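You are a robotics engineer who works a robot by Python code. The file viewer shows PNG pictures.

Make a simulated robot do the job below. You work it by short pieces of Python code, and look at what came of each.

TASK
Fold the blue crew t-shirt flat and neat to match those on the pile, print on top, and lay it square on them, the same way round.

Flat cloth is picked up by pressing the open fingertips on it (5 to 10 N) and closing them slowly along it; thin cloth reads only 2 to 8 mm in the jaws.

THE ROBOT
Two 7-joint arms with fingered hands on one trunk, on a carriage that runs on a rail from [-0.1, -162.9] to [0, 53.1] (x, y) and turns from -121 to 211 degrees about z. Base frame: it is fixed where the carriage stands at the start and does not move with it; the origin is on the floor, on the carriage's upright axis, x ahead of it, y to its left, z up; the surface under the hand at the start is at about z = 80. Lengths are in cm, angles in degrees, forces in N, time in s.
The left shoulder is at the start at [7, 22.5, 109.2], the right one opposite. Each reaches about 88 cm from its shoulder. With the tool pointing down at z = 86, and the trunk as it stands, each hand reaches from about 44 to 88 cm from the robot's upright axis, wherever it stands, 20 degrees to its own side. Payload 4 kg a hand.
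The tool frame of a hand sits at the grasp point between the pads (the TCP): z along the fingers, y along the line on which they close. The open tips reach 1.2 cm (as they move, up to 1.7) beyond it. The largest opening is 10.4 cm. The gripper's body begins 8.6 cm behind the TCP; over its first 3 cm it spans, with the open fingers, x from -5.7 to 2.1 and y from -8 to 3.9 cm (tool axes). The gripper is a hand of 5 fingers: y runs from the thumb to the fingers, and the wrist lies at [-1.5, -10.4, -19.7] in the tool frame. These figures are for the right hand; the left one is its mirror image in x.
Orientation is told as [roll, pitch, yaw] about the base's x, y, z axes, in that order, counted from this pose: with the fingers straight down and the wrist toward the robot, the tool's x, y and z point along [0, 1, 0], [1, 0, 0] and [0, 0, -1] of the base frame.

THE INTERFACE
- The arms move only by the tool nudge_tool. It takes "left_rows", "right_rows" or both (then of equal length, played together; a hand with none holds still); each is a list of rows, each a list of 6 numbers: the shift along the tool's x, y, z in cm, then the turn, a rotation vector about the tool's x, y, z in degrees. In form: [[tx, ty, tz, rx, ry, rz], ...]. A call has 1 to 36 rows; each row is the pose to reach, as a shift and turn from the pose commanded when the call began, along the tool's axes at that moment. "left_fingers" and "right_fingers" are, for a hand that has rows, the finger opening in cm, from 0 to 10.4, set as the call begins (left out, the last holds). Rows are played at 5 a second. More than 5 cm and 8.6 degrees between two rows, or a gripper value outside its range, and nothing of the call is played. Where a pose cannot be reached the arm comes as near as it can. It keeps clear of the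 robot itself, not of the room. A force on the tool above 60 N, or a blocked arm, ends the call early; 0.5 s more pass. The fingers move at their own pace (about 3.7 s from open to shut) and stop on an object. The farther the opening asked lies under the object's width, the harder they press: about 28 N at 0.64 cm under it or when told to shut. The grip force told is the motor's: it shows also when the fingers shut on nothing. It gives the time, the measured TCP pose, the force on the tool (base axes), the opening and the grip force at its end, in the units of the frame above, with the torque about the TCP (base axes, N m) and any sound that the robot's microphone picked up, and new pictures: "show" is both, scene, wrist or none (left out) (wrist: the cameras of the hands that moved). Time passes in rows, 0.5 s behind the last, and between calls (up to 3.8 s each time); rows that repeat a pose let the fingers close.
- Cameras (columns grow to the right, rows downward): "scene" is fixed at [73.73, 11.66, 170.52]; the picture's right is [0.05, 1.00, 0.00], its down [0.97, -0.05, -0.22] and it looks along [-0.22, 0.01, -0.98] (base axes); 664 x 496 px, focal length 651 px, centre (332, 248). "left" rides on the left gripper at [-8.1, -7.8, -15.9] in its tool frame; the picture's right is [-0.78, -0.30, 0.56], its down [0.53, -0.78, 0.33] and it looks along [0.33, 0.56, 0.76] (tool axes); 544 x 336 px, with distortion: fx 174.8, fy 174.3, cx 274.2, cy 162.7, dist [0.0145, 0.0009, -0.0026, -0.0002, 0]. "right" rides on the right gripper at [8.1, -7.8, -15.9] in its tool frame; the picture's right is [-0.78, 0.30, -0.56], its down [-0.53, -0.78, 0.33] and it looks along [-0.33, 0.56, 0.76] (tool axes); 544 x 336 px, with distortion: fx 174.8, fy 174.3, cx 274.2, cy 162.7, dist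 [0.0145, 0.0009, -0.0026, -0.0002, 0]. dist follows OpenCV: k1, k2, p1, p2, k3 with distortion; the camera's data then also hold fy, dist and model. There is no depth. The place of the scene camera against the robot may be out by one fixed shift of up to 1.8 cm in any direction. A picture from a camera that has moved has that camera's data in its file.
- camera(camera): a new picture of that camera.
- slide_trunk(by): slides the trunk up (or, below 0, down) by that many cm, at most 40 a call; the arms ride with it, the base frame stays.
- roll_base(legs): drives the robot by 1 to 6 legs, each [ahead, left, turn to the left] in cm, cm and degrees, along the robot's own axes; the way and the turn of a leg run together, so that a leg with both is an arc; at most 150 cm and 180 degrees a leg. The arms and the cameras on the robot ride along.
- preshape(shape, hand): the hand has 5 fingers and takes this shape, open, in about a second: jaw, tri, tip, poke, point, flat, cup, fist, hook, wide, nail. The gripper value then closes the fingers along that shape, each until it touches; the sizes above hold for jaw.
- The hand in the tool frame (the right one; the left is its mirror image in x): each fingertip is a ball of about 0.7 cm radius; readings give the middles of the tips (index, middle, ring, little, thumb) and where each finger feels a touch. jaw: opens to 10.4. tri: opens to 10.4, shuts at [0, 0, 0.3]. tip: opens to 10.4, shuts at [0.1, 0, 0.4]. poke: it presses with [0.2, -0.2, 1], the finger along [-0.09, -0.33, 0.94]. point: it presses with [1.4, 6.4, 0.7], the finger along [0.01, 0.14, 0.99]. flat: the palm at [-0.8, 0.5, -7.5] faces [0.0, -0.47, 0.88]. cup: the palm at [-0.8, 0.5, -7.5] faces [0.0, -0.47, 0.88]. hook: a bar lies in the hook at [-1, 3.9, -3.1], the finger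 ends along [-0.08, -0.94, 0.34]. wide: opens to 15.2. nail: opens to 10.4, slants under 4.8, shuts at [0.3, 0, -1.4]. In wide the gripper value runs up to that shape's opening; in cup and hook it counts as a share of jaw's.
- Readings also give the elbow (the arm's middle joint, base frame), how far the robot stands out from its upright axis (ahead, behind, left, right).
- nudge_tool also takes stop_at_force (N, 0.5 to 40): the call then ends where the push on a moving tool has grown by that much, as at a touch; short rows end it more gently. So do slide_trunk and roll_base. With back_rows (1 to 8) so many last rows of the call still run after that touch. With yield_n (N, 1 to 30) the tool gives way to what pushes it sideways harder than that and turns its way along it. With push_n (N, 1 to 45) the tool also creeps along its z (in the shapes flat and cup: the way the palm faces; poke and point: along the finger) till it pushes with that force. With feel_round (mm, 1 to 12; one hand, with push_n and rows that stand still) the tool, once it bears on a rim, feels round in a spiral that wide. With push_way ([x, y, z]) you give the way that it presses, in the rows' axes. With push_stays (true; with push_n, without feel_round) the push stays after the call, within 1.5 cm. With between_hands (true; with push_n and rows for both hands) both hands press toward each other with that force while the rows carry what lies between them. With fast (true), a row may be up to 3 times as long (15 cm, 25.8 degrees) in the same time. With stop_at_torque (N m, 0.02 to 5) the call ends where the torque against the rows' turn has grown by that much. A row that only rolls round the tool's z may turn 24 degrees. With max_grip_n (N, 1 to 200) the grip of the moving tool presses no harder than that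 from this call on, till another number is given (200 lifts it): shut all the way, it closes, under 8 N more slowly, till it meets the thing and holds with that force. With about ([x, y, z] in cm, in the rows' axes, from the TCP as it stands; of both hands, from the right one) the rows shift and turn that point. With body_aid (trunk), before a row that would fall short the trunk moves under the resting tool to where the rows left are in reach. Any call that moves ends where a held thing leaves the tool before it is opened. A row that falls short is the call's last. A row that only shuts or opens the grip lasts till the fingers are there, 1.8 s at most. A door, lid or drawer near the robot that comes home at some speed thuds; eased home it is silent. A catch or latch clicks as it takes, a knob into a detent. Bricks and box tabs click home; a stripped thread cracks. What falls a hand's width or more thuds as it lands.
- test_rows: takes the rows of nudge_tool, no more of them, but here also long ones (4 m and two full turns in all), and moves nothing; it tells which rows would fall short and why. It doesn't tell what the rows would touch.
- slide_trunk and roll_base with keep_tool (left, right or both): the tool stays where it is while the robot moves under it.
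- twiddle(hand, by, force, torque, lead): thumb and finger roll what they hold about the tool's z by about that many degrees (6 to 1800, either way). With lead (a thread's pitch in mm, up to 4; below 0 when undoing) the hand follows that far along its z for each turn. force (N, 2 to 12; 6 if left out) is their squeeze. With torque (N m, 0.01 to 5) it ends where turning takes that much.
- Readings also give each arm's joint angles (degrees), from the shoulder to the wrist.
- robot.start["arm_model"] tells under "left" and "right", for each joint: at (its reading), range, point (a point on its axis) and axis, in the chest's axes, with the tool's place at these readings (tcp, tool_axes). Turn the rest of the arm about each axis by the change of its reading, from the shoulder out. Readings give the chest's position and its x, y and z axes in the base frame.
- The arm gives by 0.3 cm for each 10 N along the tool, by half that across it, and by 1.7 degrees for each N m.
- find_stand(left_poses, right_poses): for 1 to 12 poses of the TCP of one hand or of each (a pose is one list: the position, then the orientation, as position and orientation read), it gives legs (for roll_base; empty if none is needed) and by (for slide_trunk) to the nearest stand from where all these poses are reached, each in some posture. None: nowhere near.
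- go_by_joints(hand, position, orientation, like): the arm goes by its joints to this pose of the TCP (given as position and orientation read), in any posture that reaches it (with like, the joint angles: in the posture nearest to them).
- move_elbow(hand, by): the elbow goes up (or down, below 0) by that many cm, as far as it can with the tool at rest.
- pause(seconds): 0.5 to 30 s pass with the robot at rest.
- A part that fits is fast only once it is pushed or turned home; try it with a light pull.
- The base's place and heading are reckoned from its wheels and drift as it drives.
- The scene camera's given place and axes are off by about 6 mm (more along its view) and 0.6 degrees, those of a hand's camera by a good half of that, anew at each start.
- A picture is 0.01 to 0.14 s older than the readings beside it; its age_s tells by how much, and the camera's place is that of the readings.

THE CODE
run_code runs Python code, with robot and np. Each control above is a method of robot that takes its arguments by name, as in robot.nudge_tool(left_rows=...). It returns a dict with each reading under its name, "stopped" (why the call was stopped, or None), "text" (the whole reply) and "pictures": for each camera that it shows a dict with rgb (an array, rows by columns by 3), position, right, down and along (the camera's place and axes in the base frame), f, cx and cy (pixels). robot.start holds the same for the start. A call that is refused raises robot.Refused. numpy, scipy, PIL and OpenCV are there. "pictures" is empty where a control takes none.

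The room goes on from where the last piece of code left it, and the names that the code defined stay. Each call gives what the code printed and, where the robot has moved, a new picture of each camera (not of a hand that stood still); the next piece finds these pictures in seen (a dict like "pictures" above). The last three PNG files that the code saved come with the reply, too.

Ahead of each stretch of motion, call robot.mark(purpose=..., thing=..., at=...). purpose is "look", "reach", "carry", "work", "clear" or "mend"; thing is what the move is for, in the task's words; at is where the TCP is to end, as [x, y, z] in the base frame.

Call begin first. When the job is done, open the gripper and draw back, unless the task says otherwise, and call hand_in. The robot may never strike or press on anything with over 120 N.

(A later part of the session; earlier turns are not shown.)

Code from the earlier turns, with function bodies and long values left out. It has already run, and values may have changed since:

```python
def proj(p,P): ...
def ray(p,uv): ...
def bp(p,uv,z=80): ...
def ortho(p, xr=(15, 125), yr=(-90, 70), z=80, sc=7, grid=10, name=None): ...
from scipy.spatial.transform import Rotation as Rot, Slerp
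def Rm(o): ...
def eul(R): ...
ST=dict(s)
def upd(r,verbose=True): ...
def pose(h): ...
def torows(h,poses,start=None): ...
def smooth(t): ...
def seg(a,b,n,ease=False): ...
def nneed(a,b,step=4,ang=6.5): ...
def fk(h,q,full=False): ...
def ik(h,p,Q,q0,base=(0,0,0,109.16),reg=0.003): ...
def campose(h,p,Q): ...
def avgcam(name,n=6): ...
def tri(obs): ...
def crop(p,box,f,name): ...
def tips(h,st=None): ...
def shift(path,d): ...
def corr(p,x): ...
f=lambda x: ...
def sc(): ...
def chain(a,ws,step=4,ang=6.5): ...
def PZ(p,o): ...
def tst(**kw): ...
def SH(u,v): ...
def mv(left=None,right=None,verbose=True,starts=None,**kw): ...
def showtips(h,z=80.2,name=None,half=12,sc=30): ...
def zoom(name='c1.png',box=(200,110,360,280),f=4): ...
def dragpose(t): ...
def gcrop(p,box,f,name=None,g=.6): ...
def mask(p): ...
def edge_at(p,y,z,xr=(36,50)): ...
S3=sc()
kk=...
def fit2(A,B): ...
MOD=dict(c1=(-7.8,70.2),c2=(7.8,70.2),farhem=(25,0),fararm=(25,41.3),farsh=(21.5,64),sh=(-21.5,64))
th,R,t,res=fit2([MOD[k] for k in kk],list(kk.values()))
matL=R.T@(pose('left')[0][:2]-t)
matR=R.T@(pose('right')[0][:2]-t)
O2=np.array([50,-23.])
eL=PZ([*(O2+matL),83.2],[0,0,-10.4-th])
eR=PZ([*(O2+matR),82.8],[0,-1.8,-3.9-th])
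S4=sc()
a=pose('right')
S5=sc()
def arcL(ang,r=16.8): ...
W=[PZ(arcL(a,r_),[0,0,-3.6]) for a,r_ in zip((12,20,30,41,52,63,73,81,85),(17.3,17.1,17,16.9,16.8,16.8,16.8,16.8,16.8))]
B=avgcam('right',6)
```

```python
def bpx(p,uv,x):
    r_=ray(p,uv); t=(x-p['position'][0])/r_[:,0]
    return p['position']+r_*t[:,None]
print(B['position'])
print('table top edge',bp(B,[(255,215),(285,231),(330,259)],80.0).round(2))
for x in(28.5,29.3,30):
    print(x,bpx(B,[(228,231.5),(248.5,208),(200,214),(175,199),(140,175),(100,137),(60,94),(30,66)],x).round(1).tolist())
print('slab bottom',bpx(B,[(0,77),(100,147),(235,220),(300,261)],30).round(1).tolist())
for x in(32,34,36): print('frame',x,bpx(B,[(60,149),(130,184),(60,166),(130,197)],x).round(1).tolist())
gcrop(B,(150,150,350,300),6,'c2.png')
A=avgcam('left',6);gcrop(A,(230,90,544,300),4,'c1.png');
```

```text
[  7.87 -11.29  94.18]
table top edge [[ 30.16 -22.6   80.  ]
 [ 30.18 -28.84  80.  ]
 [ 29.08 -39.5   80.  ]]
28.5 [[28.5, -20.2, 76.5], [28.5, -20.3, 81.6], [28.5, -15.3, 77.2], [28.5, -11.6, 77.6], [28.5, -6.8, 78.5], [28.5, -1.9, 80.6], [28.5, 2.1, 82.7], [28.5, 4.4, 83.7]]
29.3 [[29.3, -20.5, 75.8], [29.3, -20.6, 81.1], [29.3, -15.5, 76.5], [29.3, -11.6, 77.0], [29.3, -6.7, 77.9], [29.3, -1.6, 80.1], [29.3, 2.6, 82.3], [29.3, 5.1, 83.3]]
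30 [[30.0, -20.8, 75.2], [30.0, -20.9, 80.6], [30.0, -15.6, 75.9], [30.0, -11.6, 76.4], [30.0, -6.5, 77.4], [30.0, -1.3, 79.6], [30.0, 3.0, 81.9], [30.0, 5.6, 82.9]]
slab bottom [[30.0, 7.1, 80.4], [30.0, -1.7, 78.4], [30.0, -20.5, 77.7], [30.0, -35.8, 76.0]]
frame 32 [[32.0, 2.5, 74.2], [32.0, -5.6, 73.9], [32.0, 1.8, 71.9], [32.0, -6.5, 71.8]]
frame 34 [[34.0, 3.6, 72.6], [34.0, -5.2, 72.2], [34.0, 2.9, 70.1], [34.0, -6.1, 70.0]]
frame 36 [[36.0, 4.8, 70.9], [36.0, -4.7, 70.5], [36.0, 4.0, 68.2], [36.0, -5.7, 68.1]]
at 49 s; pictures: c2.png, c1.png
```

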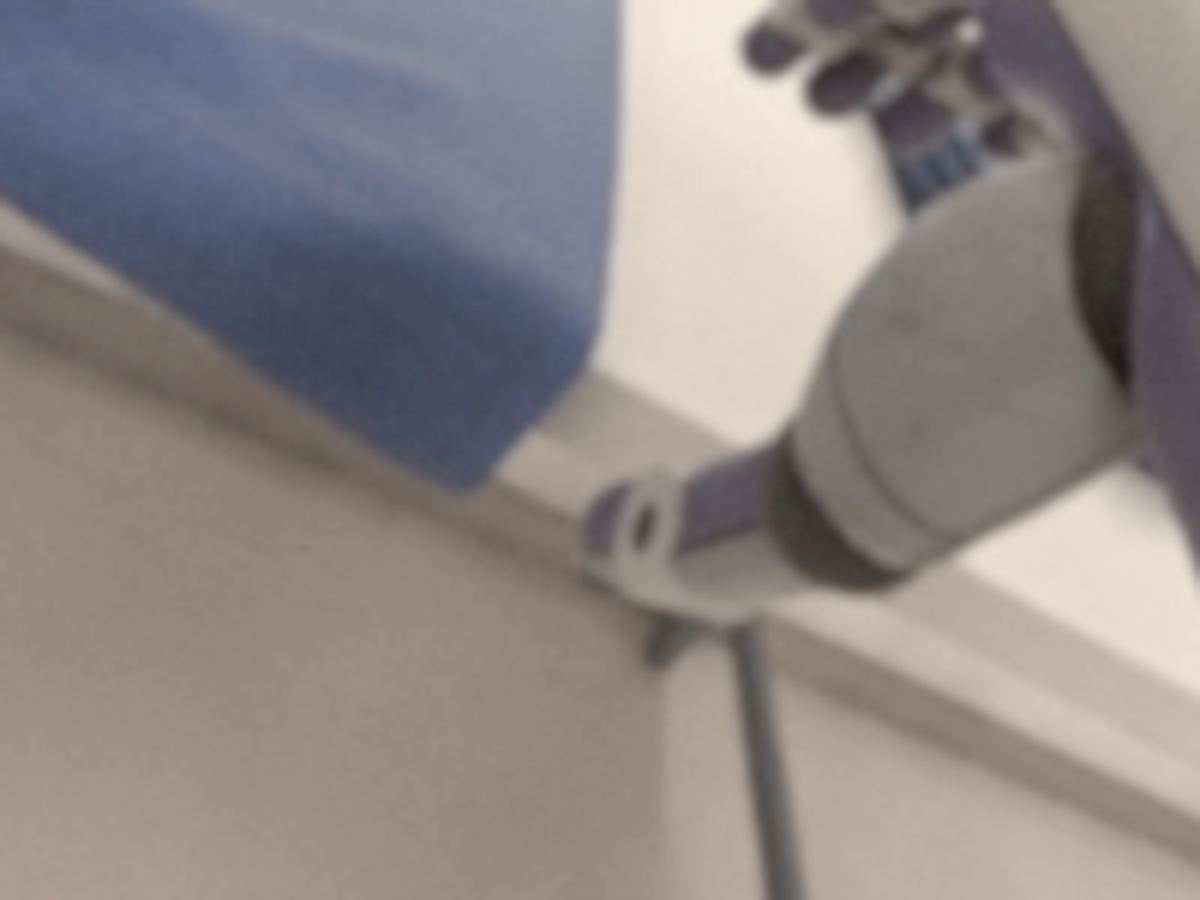

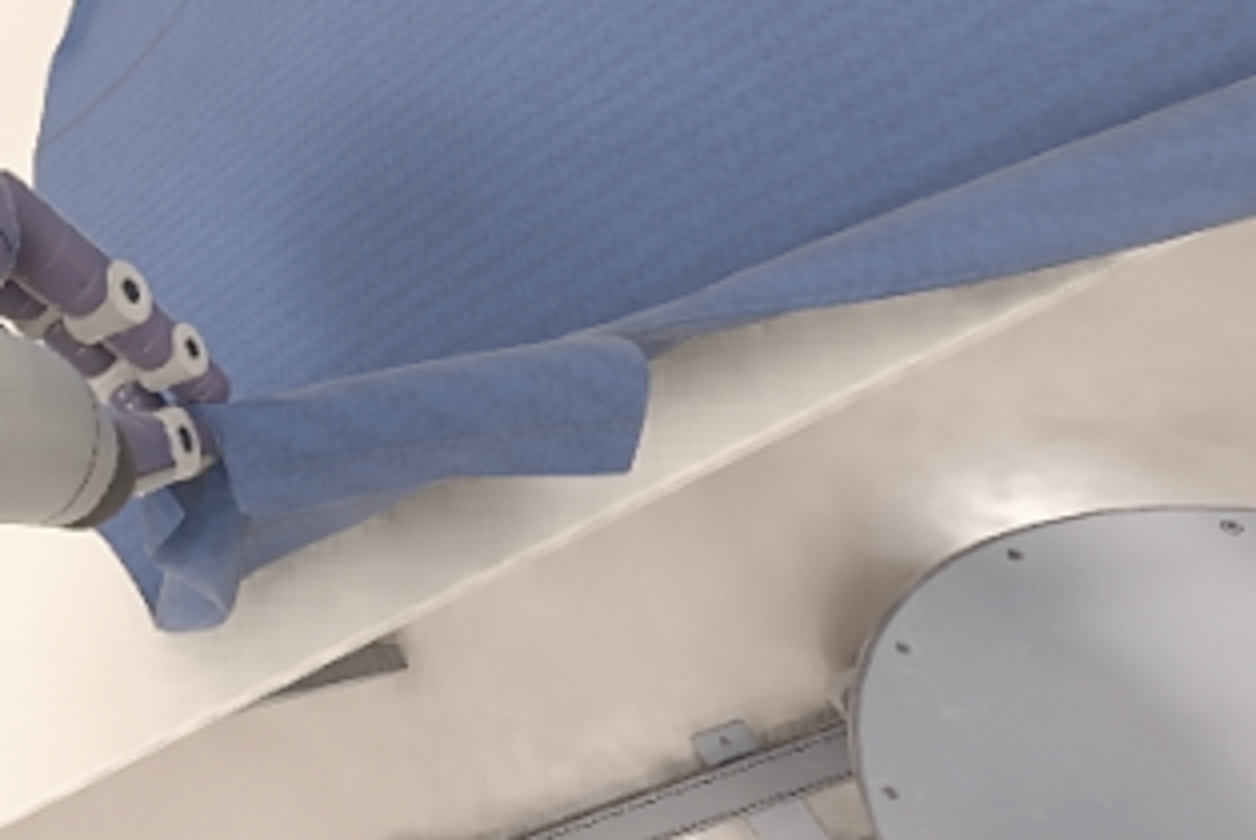

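```python
print(ST['right_fingertips'],ST['right_elbow'])
def thumbpose(tip,o,tl=(0,-4.75,.25)):
    Q=Rm(o); return (np.array(tip,float)-Q@np.array(tl),Q)
for pit in(-60,-70,-80):
  for yw in(0,20):
    for dz in(0,6,10):
        o=[0,pit,yw]
        W=[thumbpose(t,o) for t in([25,-18,75],[31.3,-18,74.3],[31.3,-18,76],[29,-18,76.7],[28,-18,79.5])]+[PZ([28,-18,81],o),PZ([30,-18,87],[0,-45,0]),PZ([36,-18,89],[0,-15,0]),PZ([44,-18,83],[0,15,0])]
        print(pit,yw,dz,tst(right=shift(W,[0,0,dz]))[:200])
```

```text
[[0.59, 4.68, 0.46], [-1.03, 4.7, 0.3], [-2.74, 4.76, -0.04], [-4.28, 4.92, -1.44], [0.01, -4.74, 0.24]] [-7.3, -43.0, 116.1]
-60 0 0 every row is in reach
-60 0 6 every row is in reach
-60 0 10 every row is in reach
-60 20 0 every row is in reach
-60 20 6 every row is in reach
-60 20 10 every row is in reach
-70 0 0 every row is in reach
-70 0 6 every row is in reach
-70 0 10 every row is in reach
-70 20 0 every row is in reach
-70 20 6 every row is in reach
-70 20 10 every row is in reach
-80 0 0 right hand would fall short: row 1, 2 (row 1: the arm is stretched; short by 0.3 cm and 2.0 degrees; another posture of the arm reaches the last pose; with body_aid the robot looks for a place from wh
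-80 0 6 every row is in reach
-80 0 10 every row is in reach
-80 20 0 right hand would fall short: row 1, 2 (row 1: joint 7 at its end (1 is at the shoulder); short by 0.4 cm and 2.0 degrees; another posture of the arm reaches the last pose; with body_aid the robot look
-80 20 6 every row is in reach
-80 20 10 every row is in reach
at 49 s; pictures: scene
```

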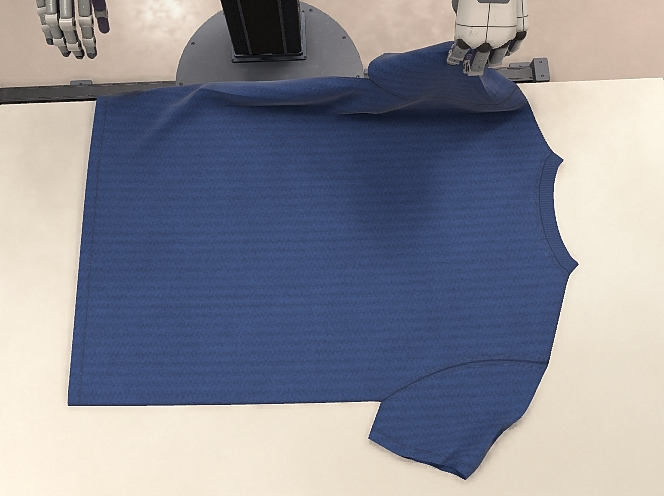

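```python
o=[0,-75,8]
a=pose('right');b=thumbpose([26.8,-18,74.8],o)
W=seg(a,b,8,True)
print(tst(right=W+[thumbpose(t,o) for t in([31.3,-18,74.3],[31.3,-18,76],[29,-18,76.7],[28,-18,79.5])]+[PZ([28,-18,81],o),PZ([30,-18,87],[0,-45,0]),PZ([36,-18,89],[0,-15,0]),PZ([44,-18,83],[0,15,0])]))
robot.mark(purpose='reach',thing='blue t-shirt, hanging hem corner',at=[28,-18,81])
r=mv(right=W,stop_at_force=6)
print(tips('right').round(1))
B2=avgcam('right',6);gcrop(B2,(130,100,370,300),5,'c2.png');
```

```text
every row is in reach
t 52.8 stopped None
  left [34.81, 28.51, 97.58] [0.0, -0.3, -3.6] F [-0.1, 0.1, -0.1] w 0.0 g 11.9 q [-23.2, 65.8, -19.6, 134.7, 10.3, -54.9, 58.5]
  right [27.79, -17.84, 79.49] [0.8, -75.4, 7.3] F [0.2, -0.3, 0.1] w 8.03 g 0.2 q [-7.6, 12.3, -59.9, 29.6, -131.2, -103.1, 167.6]
[[ 29.3 -17.   83.9]
 [ 29.4 -18.7  84. ]
 [ 29.3 -20.4  84.1]
 [ 28.2 -22.1  84.6]
 [ 26.8 -17.9  74.8]]
at 53 s; pictures: scene, right, c2.png
```

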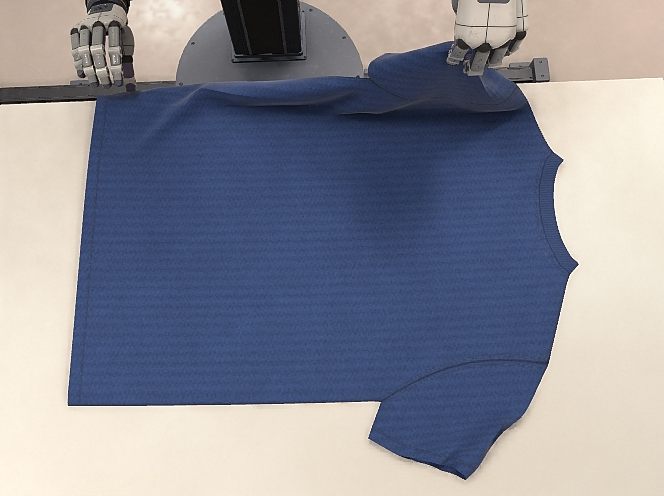

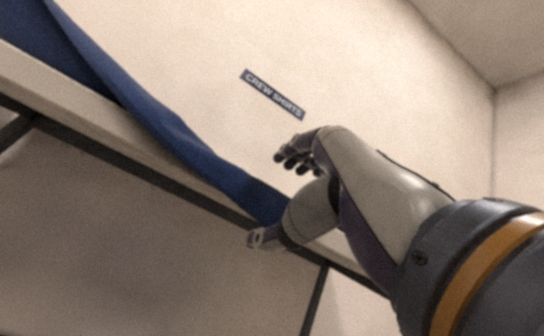

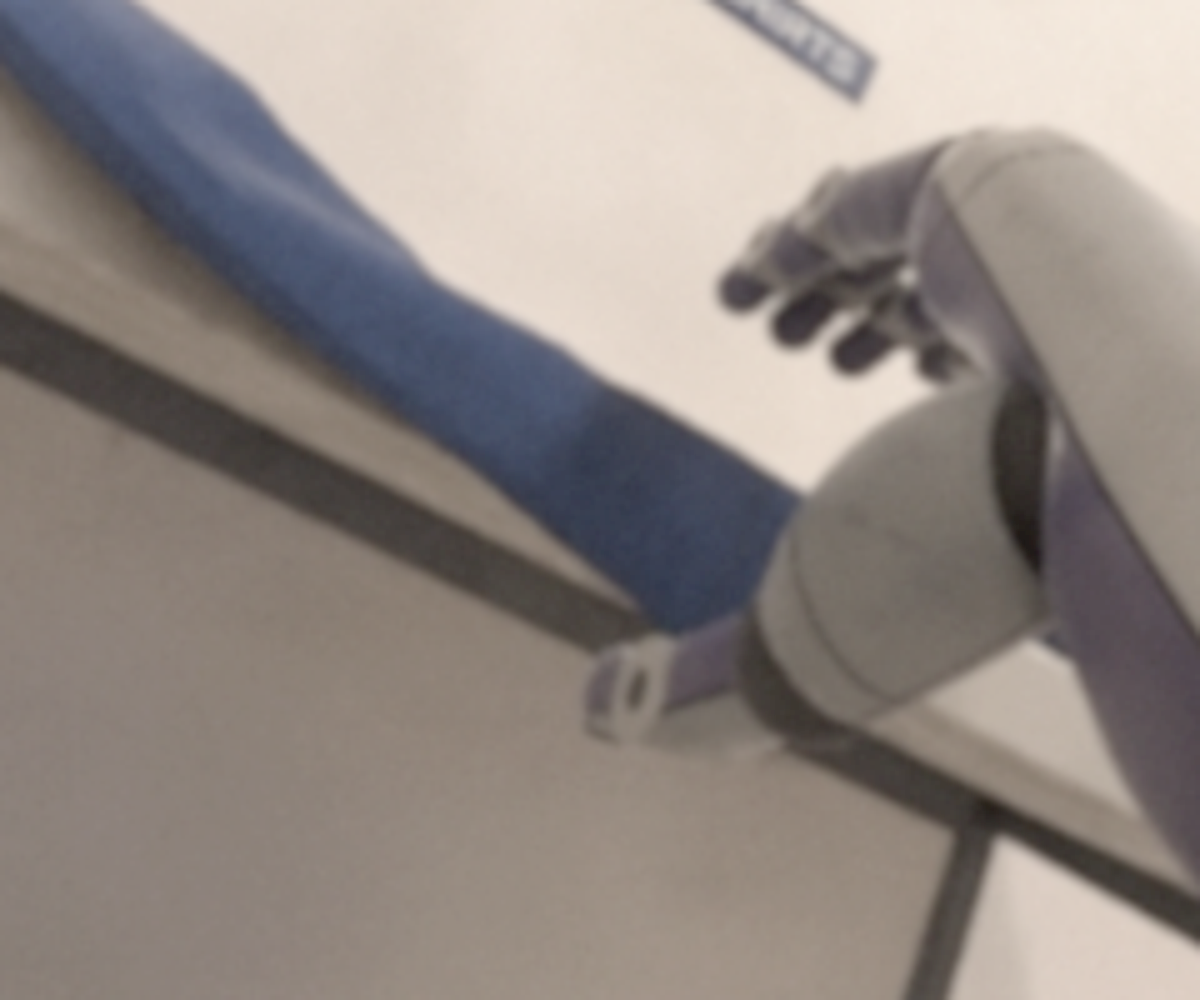

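```python
print(B2['position'])
e1=np.array([(226,231),(215,224),(200,214),(175,199),(140,175),(120,157),(100,137)],float)
e2=np.array([(130,112),(150,136),(170,152),(195,171),(222,191),(240,207),(258,222)],float)
for x in(28,28.5,29,29.5,30):
    a=bpx(B,e1,x);b=bpx(B2,e2,x)
    ys=[-18,-16,-13,-10,-7]
    print(x,'v1',np.interp(ys,a[:,1],a[:,2]).round(1),'v2',np.interp(ys,b[::-1,1],b[::-1,2],left=np.nan).round(1))
print('slab bottom',bpx(B2,[(130,158.5),(250,218),(340,264)],30).round(1).tolist())
for x in(31,33,35,37): print('bar bottom',x,bpx(B2,[(130,171),(248,230),(310,260)],x).round(1).tolist(),'leg',bpx(B,[(276,268),(282,298)],x).round(1).tolist(),bpx(B2,[(323,272),(316,297)],x).round(1).tolist())
```

```text
[  9.51 -12.22  75.99]
28 v1 [77.1 77.4 77.8 78.3 78.9] v2 [ nan 76.8 77.5 77.9 78.4]
28.5 v1 [76.7 77.1 77.4 77.9 78.5] v2 [ nan 76.8 77.5 78.  78.5]
29 v1 [76.3 76.7 77.  77.5 78.1] v2 [76.4 76.8 77.6 78.  78.5]
29.5 v1 [75.9 76.3 76.6 77.1 77.7] v2 [76.5 76.9 77.6 78.1 78.5]
30 v1 [75.5 75.9 76.2 76.7 77.3] v2 [76.5 76.9 77.6 78.1 78.6]
slab bottom [[30.0, -3.9, 76.3], [30.0, -17.3, 76.4], [30.0, -30.9, 76.4]]
bar bottom 31 [[31.0, -4.3, 75.3], [31.0, -18.0, 75.2], [31.0, -27.2, 75.2]] leg [[31.0, -34.0, 71.4], [31.0, -41.0, 64.8]] [[31.0, -29.6, 74.6], [31.0, -29.6, 71.7]]
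bar bottom 33 [[33.0, -3.5, 75.2], [33.0, -18.5, 75.1], [33.0, -28.6, 75.1]] leg [[33.0, -35.9, 69.4], [33.0, -43.6, 62.2]] [[33.0, -31.2, 74.5], [33.0, -31.3, 71.3]]
bar bottom 35 [[35.0, -2.8, 75.2], [35.0, -19.1, 75.0], [35.0, -29.9, 75.1]] leg [[35.0, -37.9, 67.5], [35.0, -46.1, 59.7]] [[35.0, -32.8, 74.4], [35.0, -32.9, 70.9]]
bar bottom 37 [[37.0, -2.1, 75.1], [37.0, -19.6, 74.9], [37.0, -31.3, 75.0]] leg [[37.0, -39.8, 65.5], [37.0, -48.7, 57.2]] [[37.0, -34.4, 74.2], [37.0, -34.5, 70.5]]
at 53 s; pictures: none, as the robot has not moved
```

```python
o=[0,-75,7]
W=[thumbpose(t,o) for t in([28,-18,74.9],[29.4,-18,75],[30.3,-18,75.2],[30.4,-18,75.8],[30.3,-18,76.4],[29.7,-18,76.6],[29.1,-18,77.0],[28.9,-18,77.7],[28.8,-18,78.5],[28.6,-18,79.2],[28.4,-18,79.7])]
print(tst(right=W))
r=mv(right=W,stop_at_force=5)
print(tips('right').round(1))
B2=avgcam('right',6);gcrop(B2,(130,100,370,300),5,'c2.png');
gcrop(sc(),(40,20,240,160),5,'c1.png');
```

```text
every row is in reach
t 56.8 stopped None
  left [34.81, 28.53, 97.58] [0.0, -0.3, -3.6] F [-0.1, 0.0, -0.3] w 0.0 g 12.2 q [-23.2, 65.8, -19.6, 134.7, 10.3, -54.8, 58.5]
  right [29.4, -17.85, 84.25] [-0.8, -74.7, 7.8] F [0.3, -0.2, 0.1] w 8.03 g 0.0 q [-13.4, 23.6, -57.9, 57.4, -131.1, -91.9, 155.9]
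[[ 31.  -17.   88.6]
 [ 31.  -18.7  88.7]
 [ 30.9 -20.4  88.9]
 [ 29.8 -22.1  89.4]
 [ 28.4 -18.   79.6]]
at 57 s; pictures: scene, right, c2.png, c1.png
```

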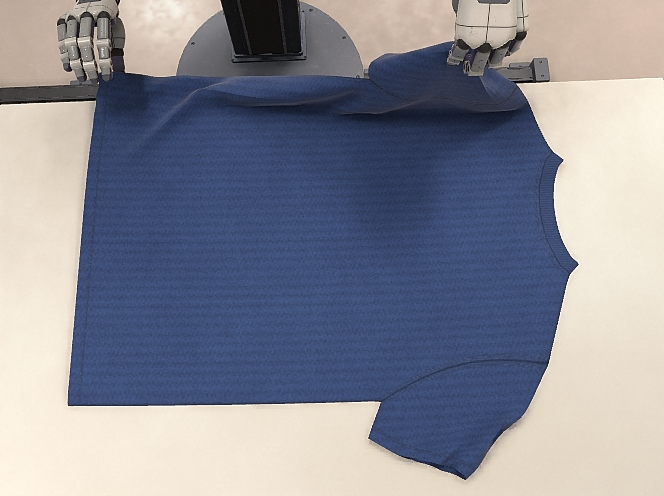

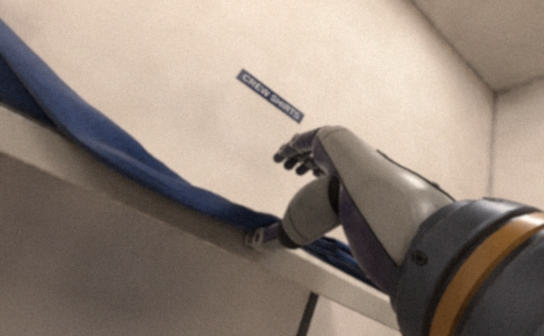

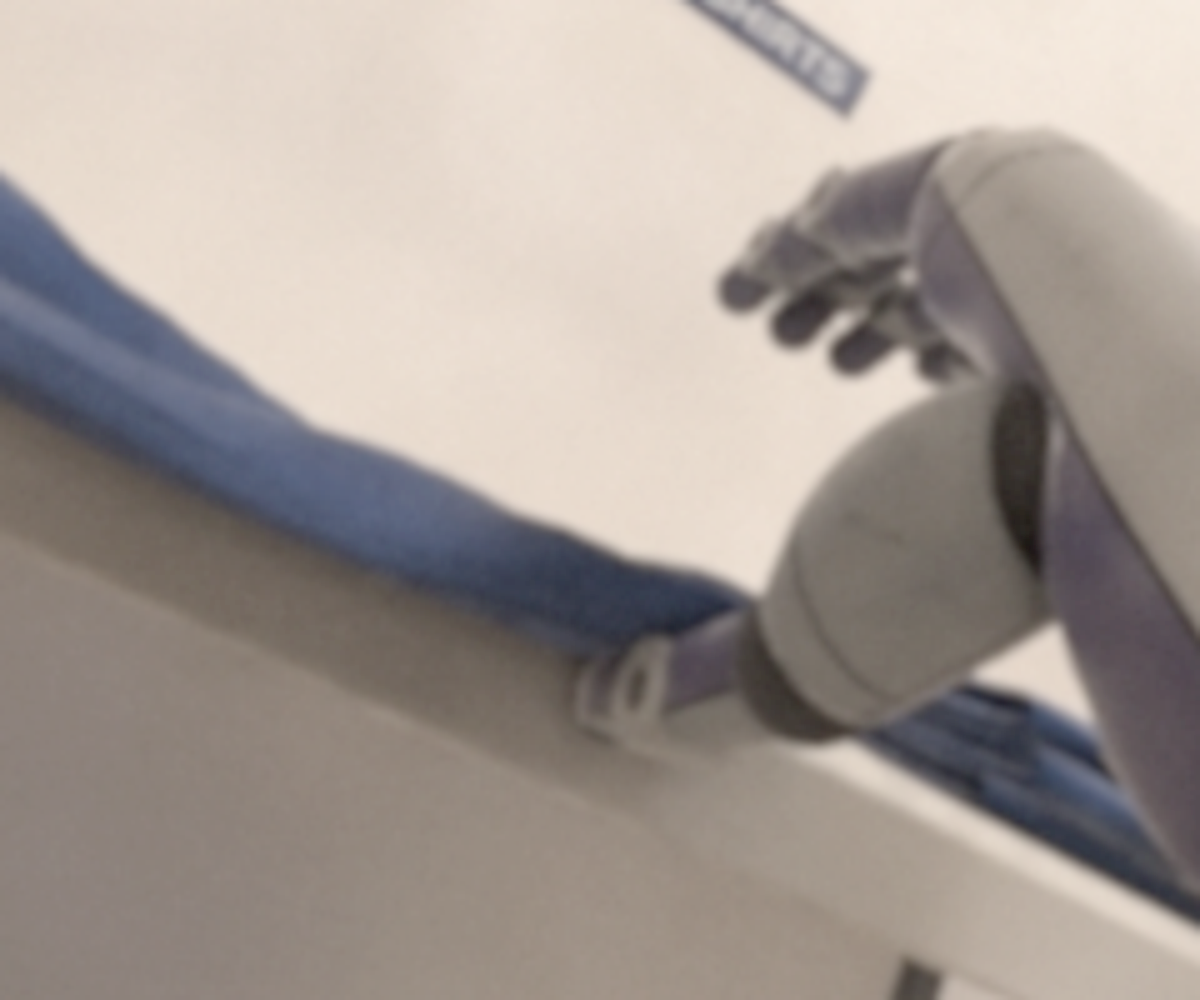

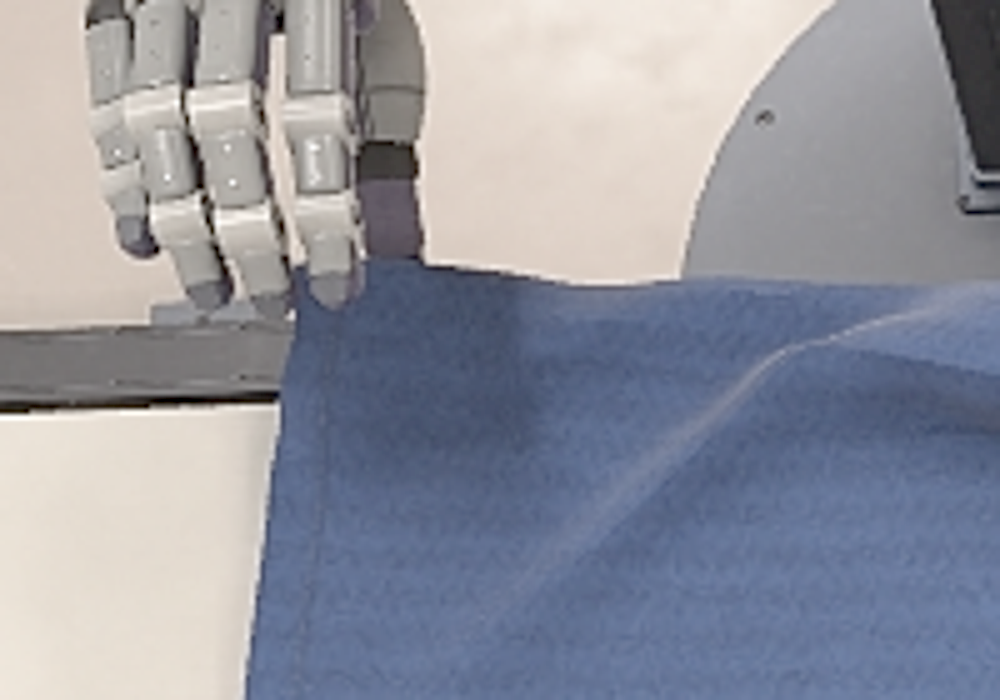

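```python
a=pose('right');b=PZ([28.3,-17.9,81.6],[0,-75,7])
W=[a]*2+seg(a,b,14)+[b]*2
r=mv(right=W,right_fingers=0,max_grip_n=12)
print(r['right_fingertips'])
B2=avgcam('right',6);gcrop(B2,(170,100,370,280),5,'c2.png');
gcrop(sc(),(40,20,240,160),5,'c1.png');
```

```text
t 64.0 stopped None
  left [34.83, 28.53, 97.57] [0.0, -0.3, -3.6] F [-0.1, 0.1, -0.2] w 0.0 g 11.8 q [-23.2, 65.8, -19.6, 134.7, 10.3, -54.9, 58.5]
  right [28.29, -17.97, 81.62] [-0.6, -74.8, 7.6] F [0.2, 0.1, 0.3] w 0.0 g 11.8 q [-11.3, 18.7, -58.8, 45.3, -131.4, -97.1, 160.8]
[[0.5, 0.33, 0.39], [-1.0, 0.42, 0.66], [-2.77, -0.01, -0.04], [-4.32, 0.06, -1.19], [-0.06, -1.05, 0.38]]
at 64 s; pictures: scene, right, c2.png, c1.png
```

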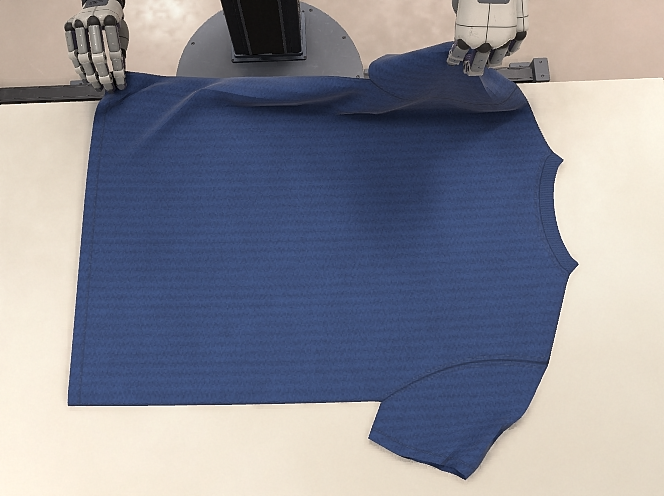

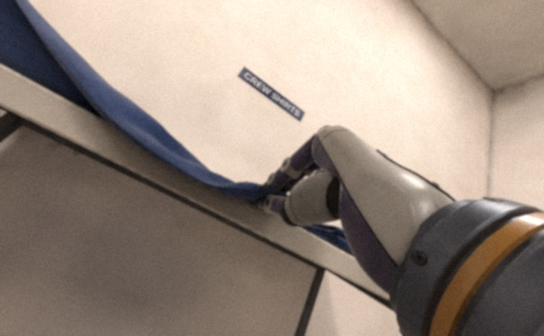

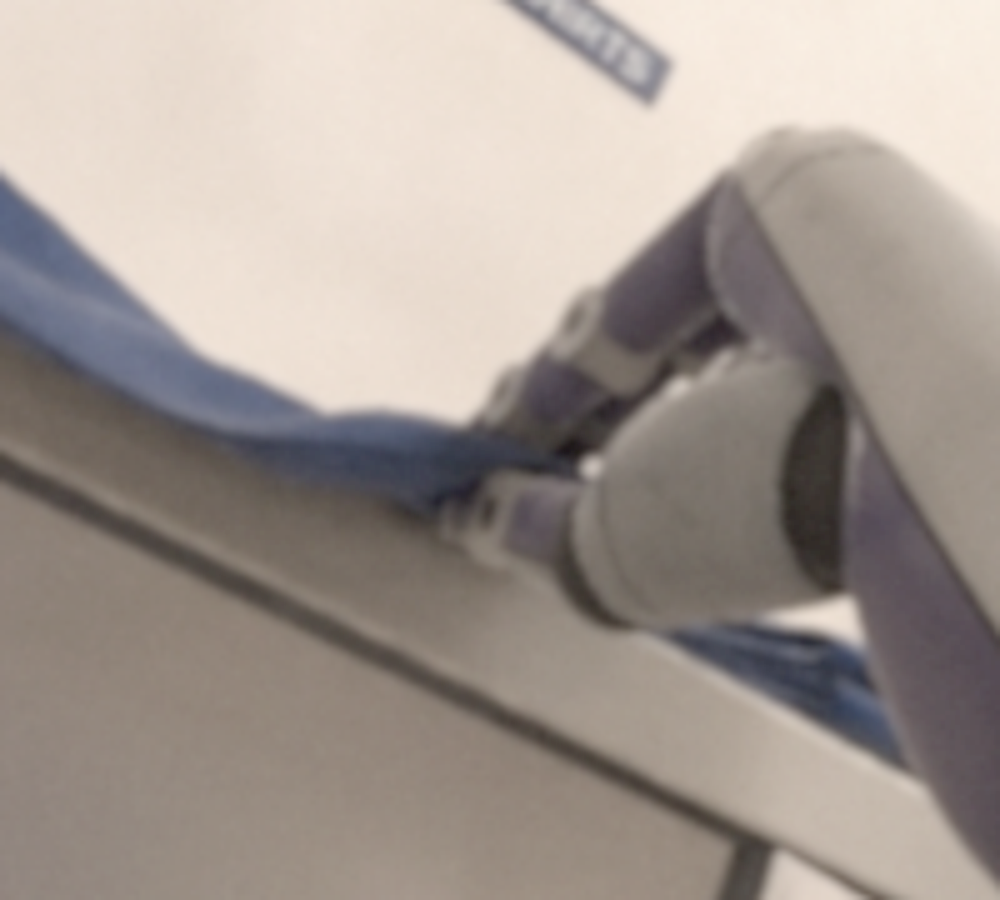

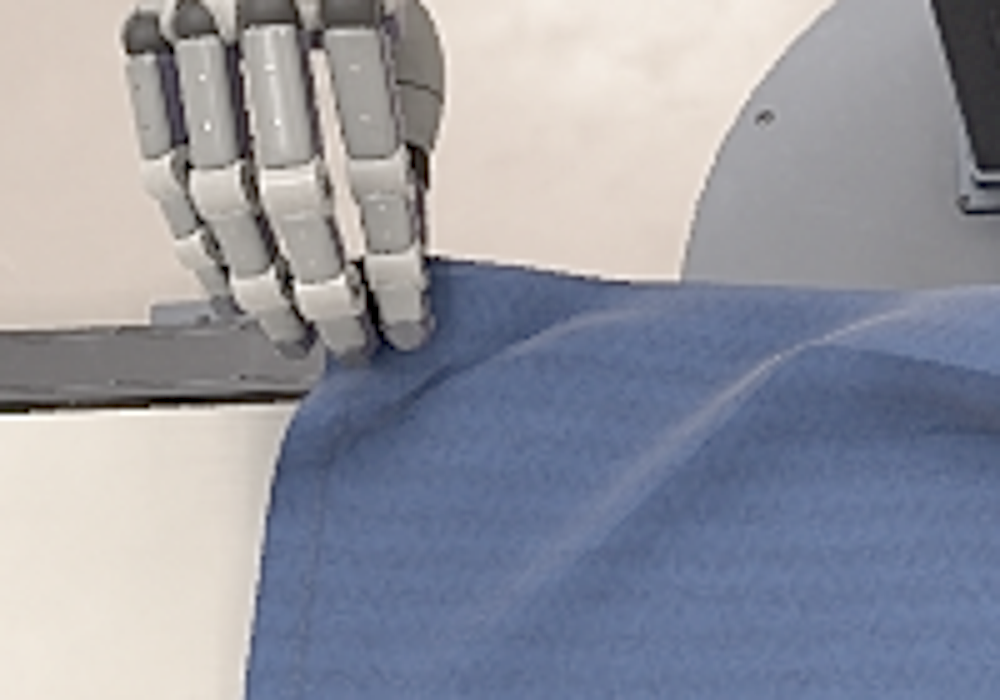

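```python
from scipy.interpolate import PchipInterpolator as PC
def spl(keys,n,ease=True):
    ts=[k[0] for k in keys];X=np.array([list(k[1])+list(k[2]) for k in keys],float)
    f=PC(ts,X);T=np.arange(1,n+1)/n
    if ease:T=.6*T+.4*smooth(T)
    return [PZ(x[:3],x[3:]) for x in f(T)]
def cur(h): return (ST[h+'_position'],ST[h+'_orientation'])
def steps(h,W):
    P=[pose(h)]+W
    return round(max(np.linalg.norm(a[0]-b[0]) for a,b in zip(P,P[1:])),1),round(max(np.degrees(Rot.from_matrix(a[1].T@b[1]).magnitude()) for a,b in zip(P,P[1:])),1)
WR=spl([(0,*cur('right')),(.18,[28.3,-18.8,84.5],[0,-60,5]),(.36,[30.3,-19.2,87.2],[0,-42,3]),(.55,[34.5,-19.3,88.5],[0,-22,1]),(.78,[39.5,-19.3,86.5],[0,0,0]),(1,[42.2,-19.3,83.0],[0,18,0])],22)
WL=spl([(0,*cur('left')),(.4,[35.0,28.6,97.6],[0,0,-3.6]),(.55,[38.5,28.6,97.2],[0,3,-3.6]),(.78,[47.5,28.6,92.5],[0,12,-3.6]),(1,[52.5,28.6,83.6],[0,22,-3.6])],22)
print(steps('right',WR),steps('left',WL),tst(left=WL,right=WR))
robot.mark(purpose='work',thing='blue t-shirt, near side folded in',at=[42.2,-19.3,83])
r=mv(WL,WR)
S6=sc();ortho(S6,xr=(22,92),yr=(-35,62),z=80.5,sc=12,grid=5,name='c2.png');zoom(box=(170,80,400,290),f=3)
```

```text
(np.float64(1.4), np.float64(5.8)) (np.float64(2.6), np.float64(2.2)) every row is in reach
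t 68.9 stopped None
  left [52.47, 28.59, 83.55] [-0.3, 22.1, -3.9] F [-0.2, 0.0, 0.0] w 0.0 g 12.0 q [25.5, 33.7, -39.7, 73.7, 37.7, -64.2, 19.0]
  right [42.25, -19.27, 83.12] [0.5, 17.9, 0.2] F [-0.1, 0.1, 0.1] w 0.0 g 12.2 q [12.7, 36.2, -47.2, 98.2, 20.5, -66.9, 46.6]
at 69 s; pictures: scene, right, left, c2.png, c1.png
```

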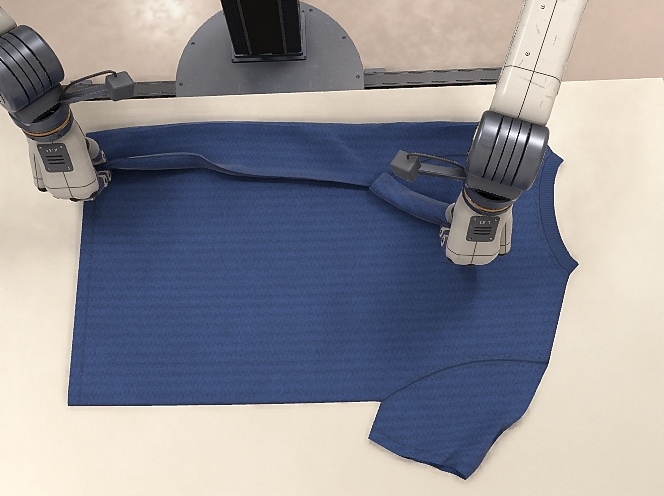

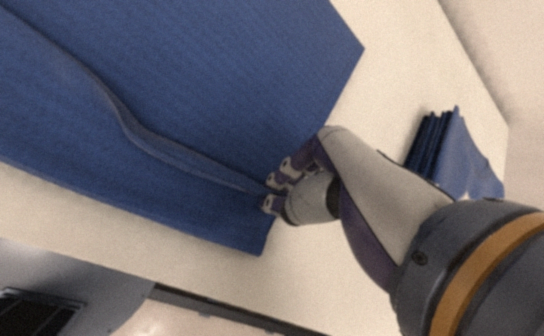

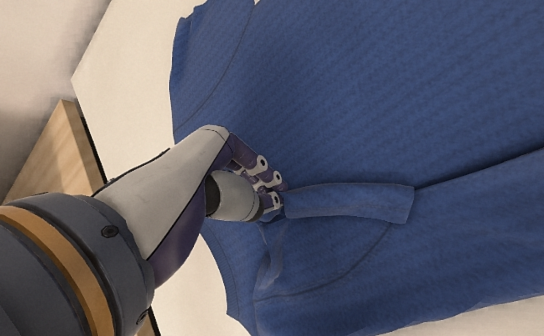

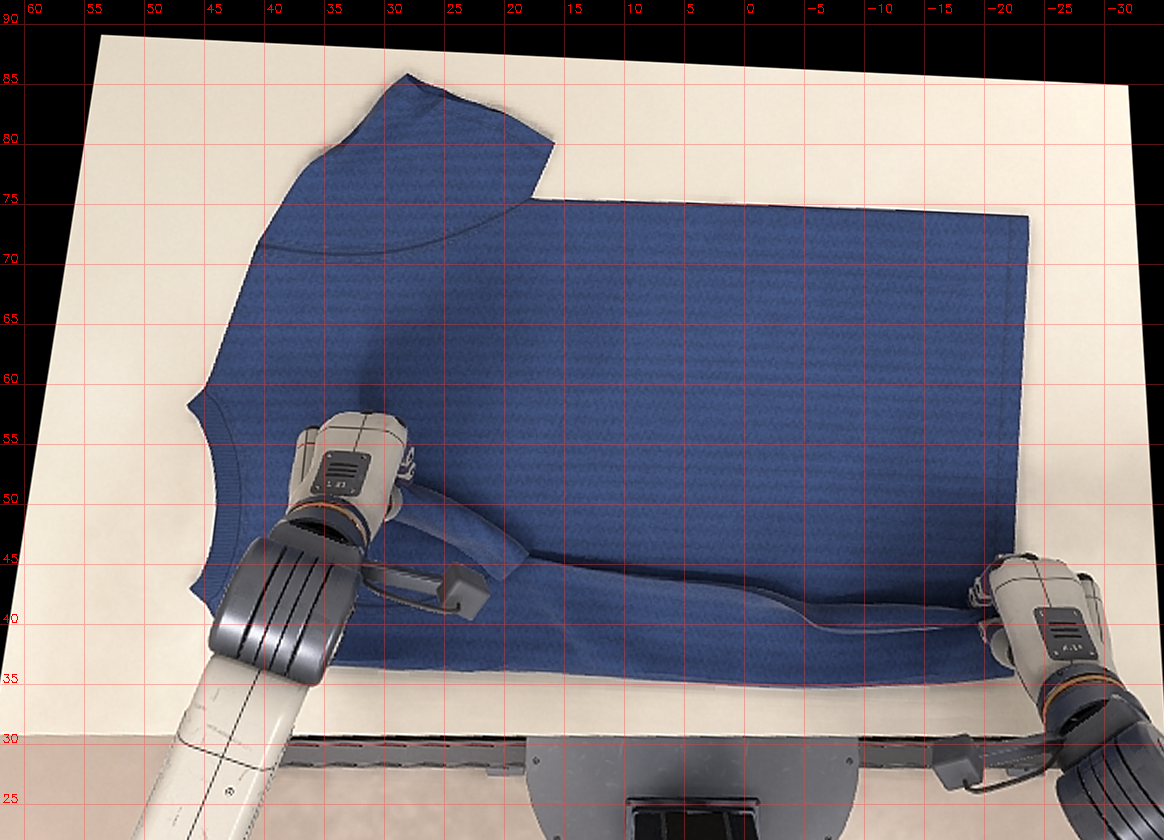

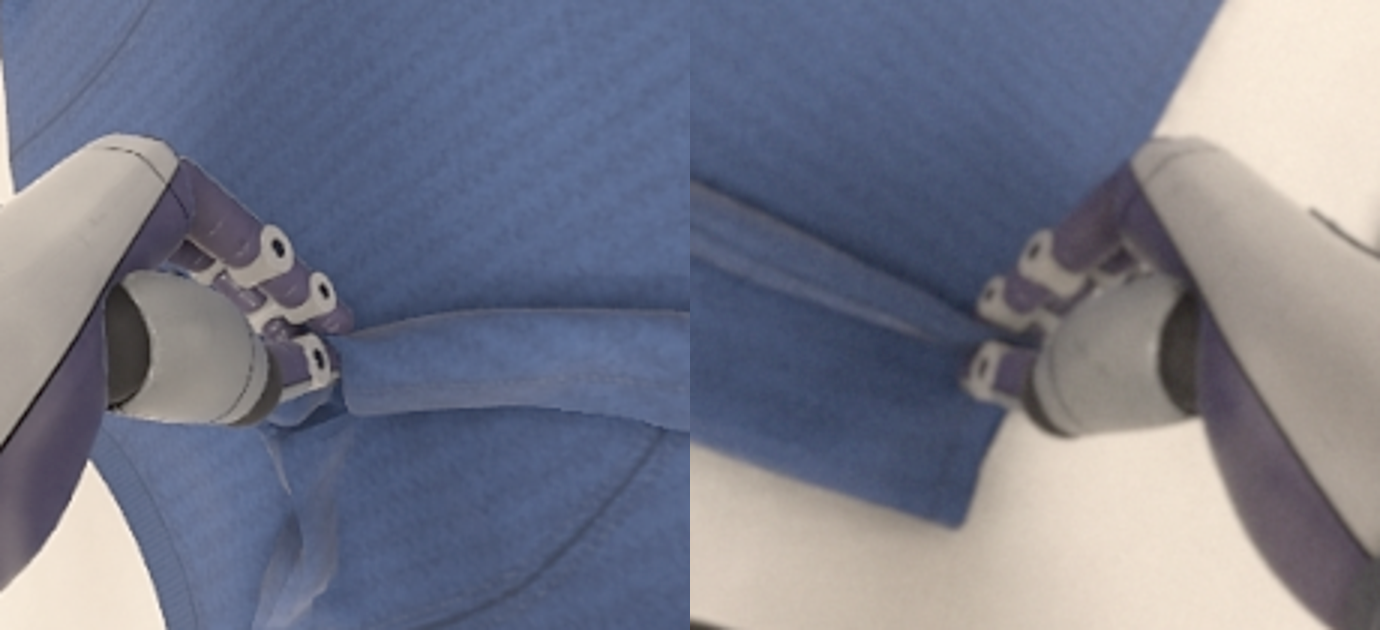

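```python
a=PZ([53.0,28.6,82.6],[0,22,-3.6]);b=PZ([42.6,-19.4,82.3],[0,18,0])
r=mv(seg(pose('left'),a,2),seg(pose('right'),b,2),verbose=False,stop_at_force=4)
robot.mark(purpose='clear',thing='blue t-shirt, near flap let go',at=[53.5,28.6,83])
a2=PZ([53.5,28.6,83.0],[0,4,-3.6]);b2=PZ([43.6,-19.4,82.5],[0,0,0])
r=mv([a]+seg(a,a2,9)+[a2]*2,[b]+seg(b,b2,9)+[b2]*2,left_fingers=8,right_fingers=6)
S6=sc();ortho(S6,xr=(22,92),yr=(-35,62),z=80.5,sc=12,grid=5,name='c2.png');zoom(box=(170,80,400,290),f=3)
```

```text
t 72.4 stopped None
  left [53.55, 28.59, 83.04] [0.1, 4.0, -3.4] F [-0.1, 0.2, -0.1] w 7.86 g 0.2 q [15.0, 36.2, -36.0, 82.0, 24.1, -46.2, 27.5]
  right [43.64, -19.37, 82.56] [-0.1, 0.2, 0.0] F [-0.2, 0.0, 0.1] w 5.9 g 0.2 q [3.7, 36.1, -45.2, 100.7, -2.9, -53.4, 57.0]
at 72 s; pictures: scene, right, left, c2.png, c1.png
```

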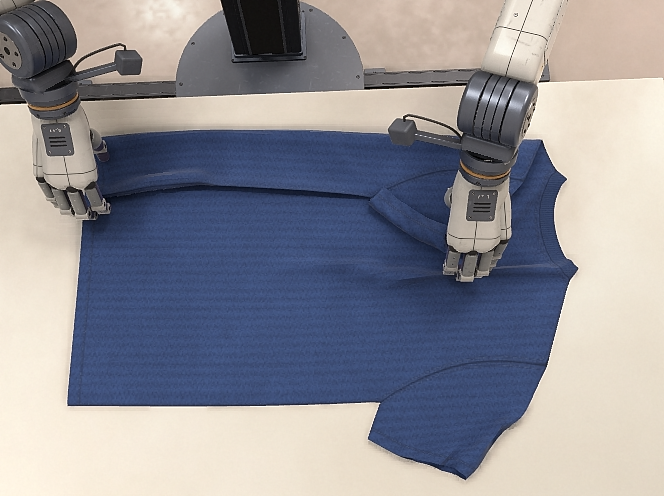

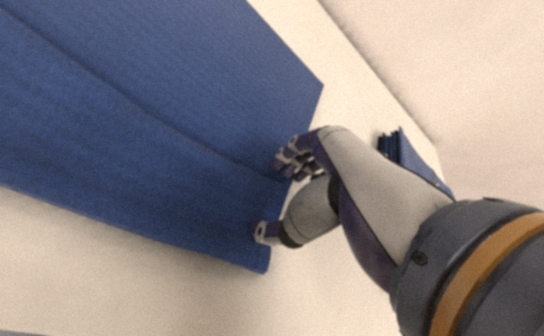

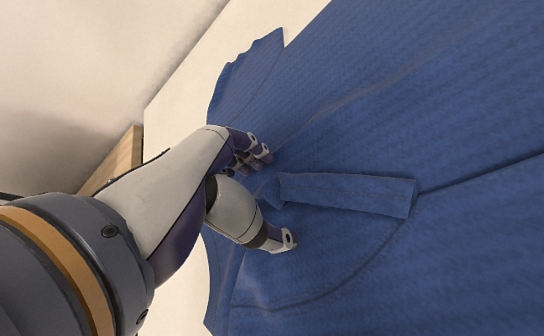

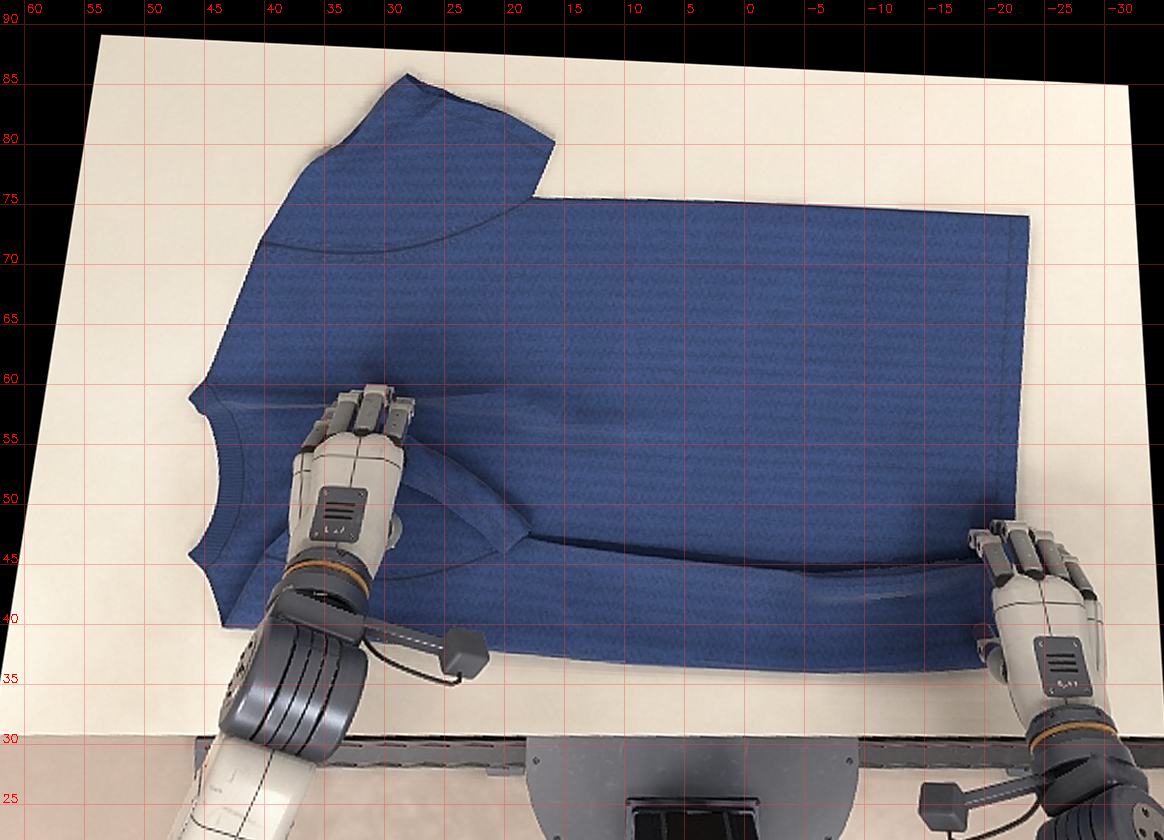

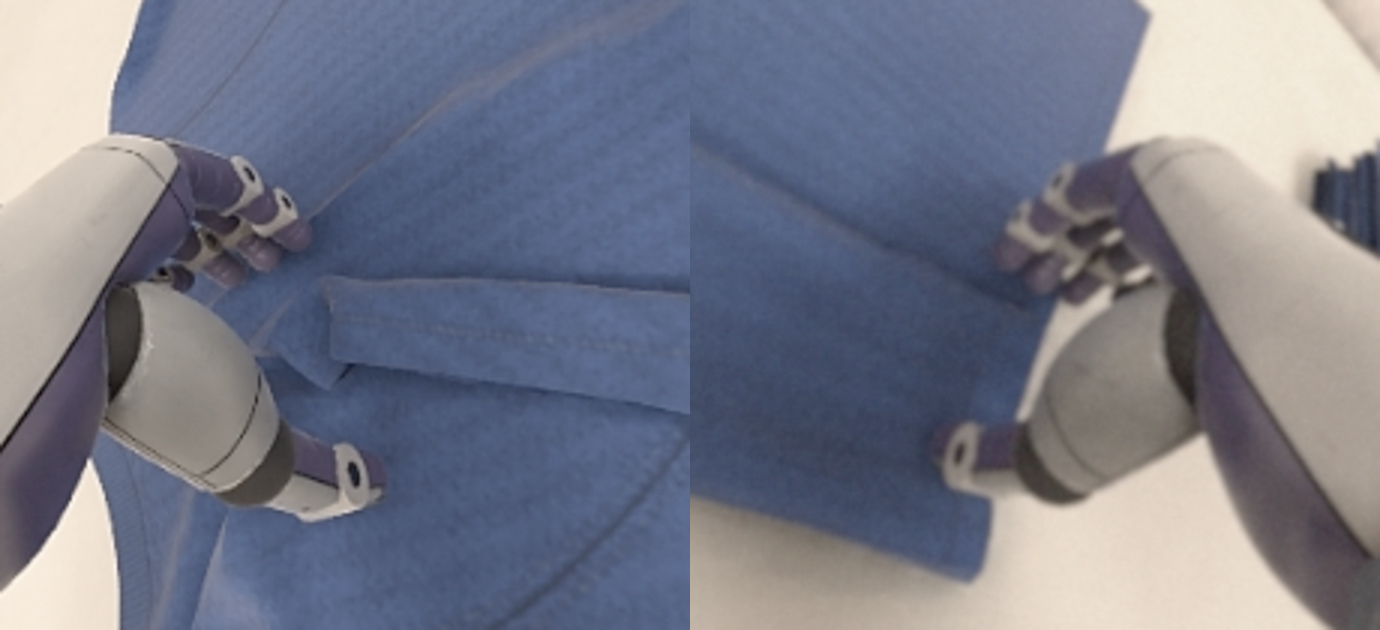

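```python
print(tips('left').round(1),tips('right').round(1))
robot.mark(purpose='mend',thing='blue t-shirt, wrinkle by the collar drawn out',at=[48.5,30,82.5])
a=pose('left');b=PZ([52.0,30.5,83.4],[0,-14,-2])
r=mv(left=seg(a,b,3),verbose=True)
c=PZ([52.0,30.5,82.0],[0,-14,-2])
r=mv(left=seg(pose('left'),c,5),stop_at_force=2.5)
print(tips('left').round(1))
```

```text
[[58.2 27.7 82.3]
 [58.4 29.5 82.4]
 [58.4 31.  82.7]
 [58.7 32.5 84.3]
 [48.8 28.9 83. ]] [[ 47.4 -18.8  82.2]
 [ 47.3 -20.5  82.1]
 [ 47.4 -22.2  82.6]
 [ 47.6 -23.7  83.8]
 [ 39.8 -19.4  82.3]]
t 73.5 stopped None
  left [52.0, 30.53, 83.45] [0.0, -14.3, -1.9] F [0.3, -0.1, -0.1] w 7.86 g 0.0 q [-1.4, 34.8, -23.8, 87.7, 1.9, -26.6, 38.4]
  right [43.58, -19.39, 82.56] [-0.1, 0.2, -0.1] F [0.0, 0.0, 0.2] w 5.9 g 0.0 q [3.7, 36.2, -45.2, 100.7, -2.9, -53.4, 57.0]
t 74.9 stopped stopped in row 5 (left hand): the force on the tool changed by as much as was asked; the commanded pose now lies on the row's line, as far along as the tool got
  left [51.97, 30.47, 82.7] [0.1, -14.0, -2.0] F [0.0, 0.3, 2.0] w 8.19 g 0.0 q [-1.1, 34.1, -24.0, 86.3, 1.7, -25.9, 38.1]
  right [43.61, -19.36, 82.54] [-0.1, 0.2, -0.1] F [0.0, 0.0, 0.3] w 5.9 g 0.1 q [3.7, 36.1, -45.2, 100.7, -2.9, -53.5, 57.0]
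[[56.7 29.7 83.5]
 [56.7 31.5 83.5]
 [56.6 33.  83.9]
 [56.4 34.6 85.4]
 [47.4 30.7 81.2]]
at 75 s; pictures: scene, left
```

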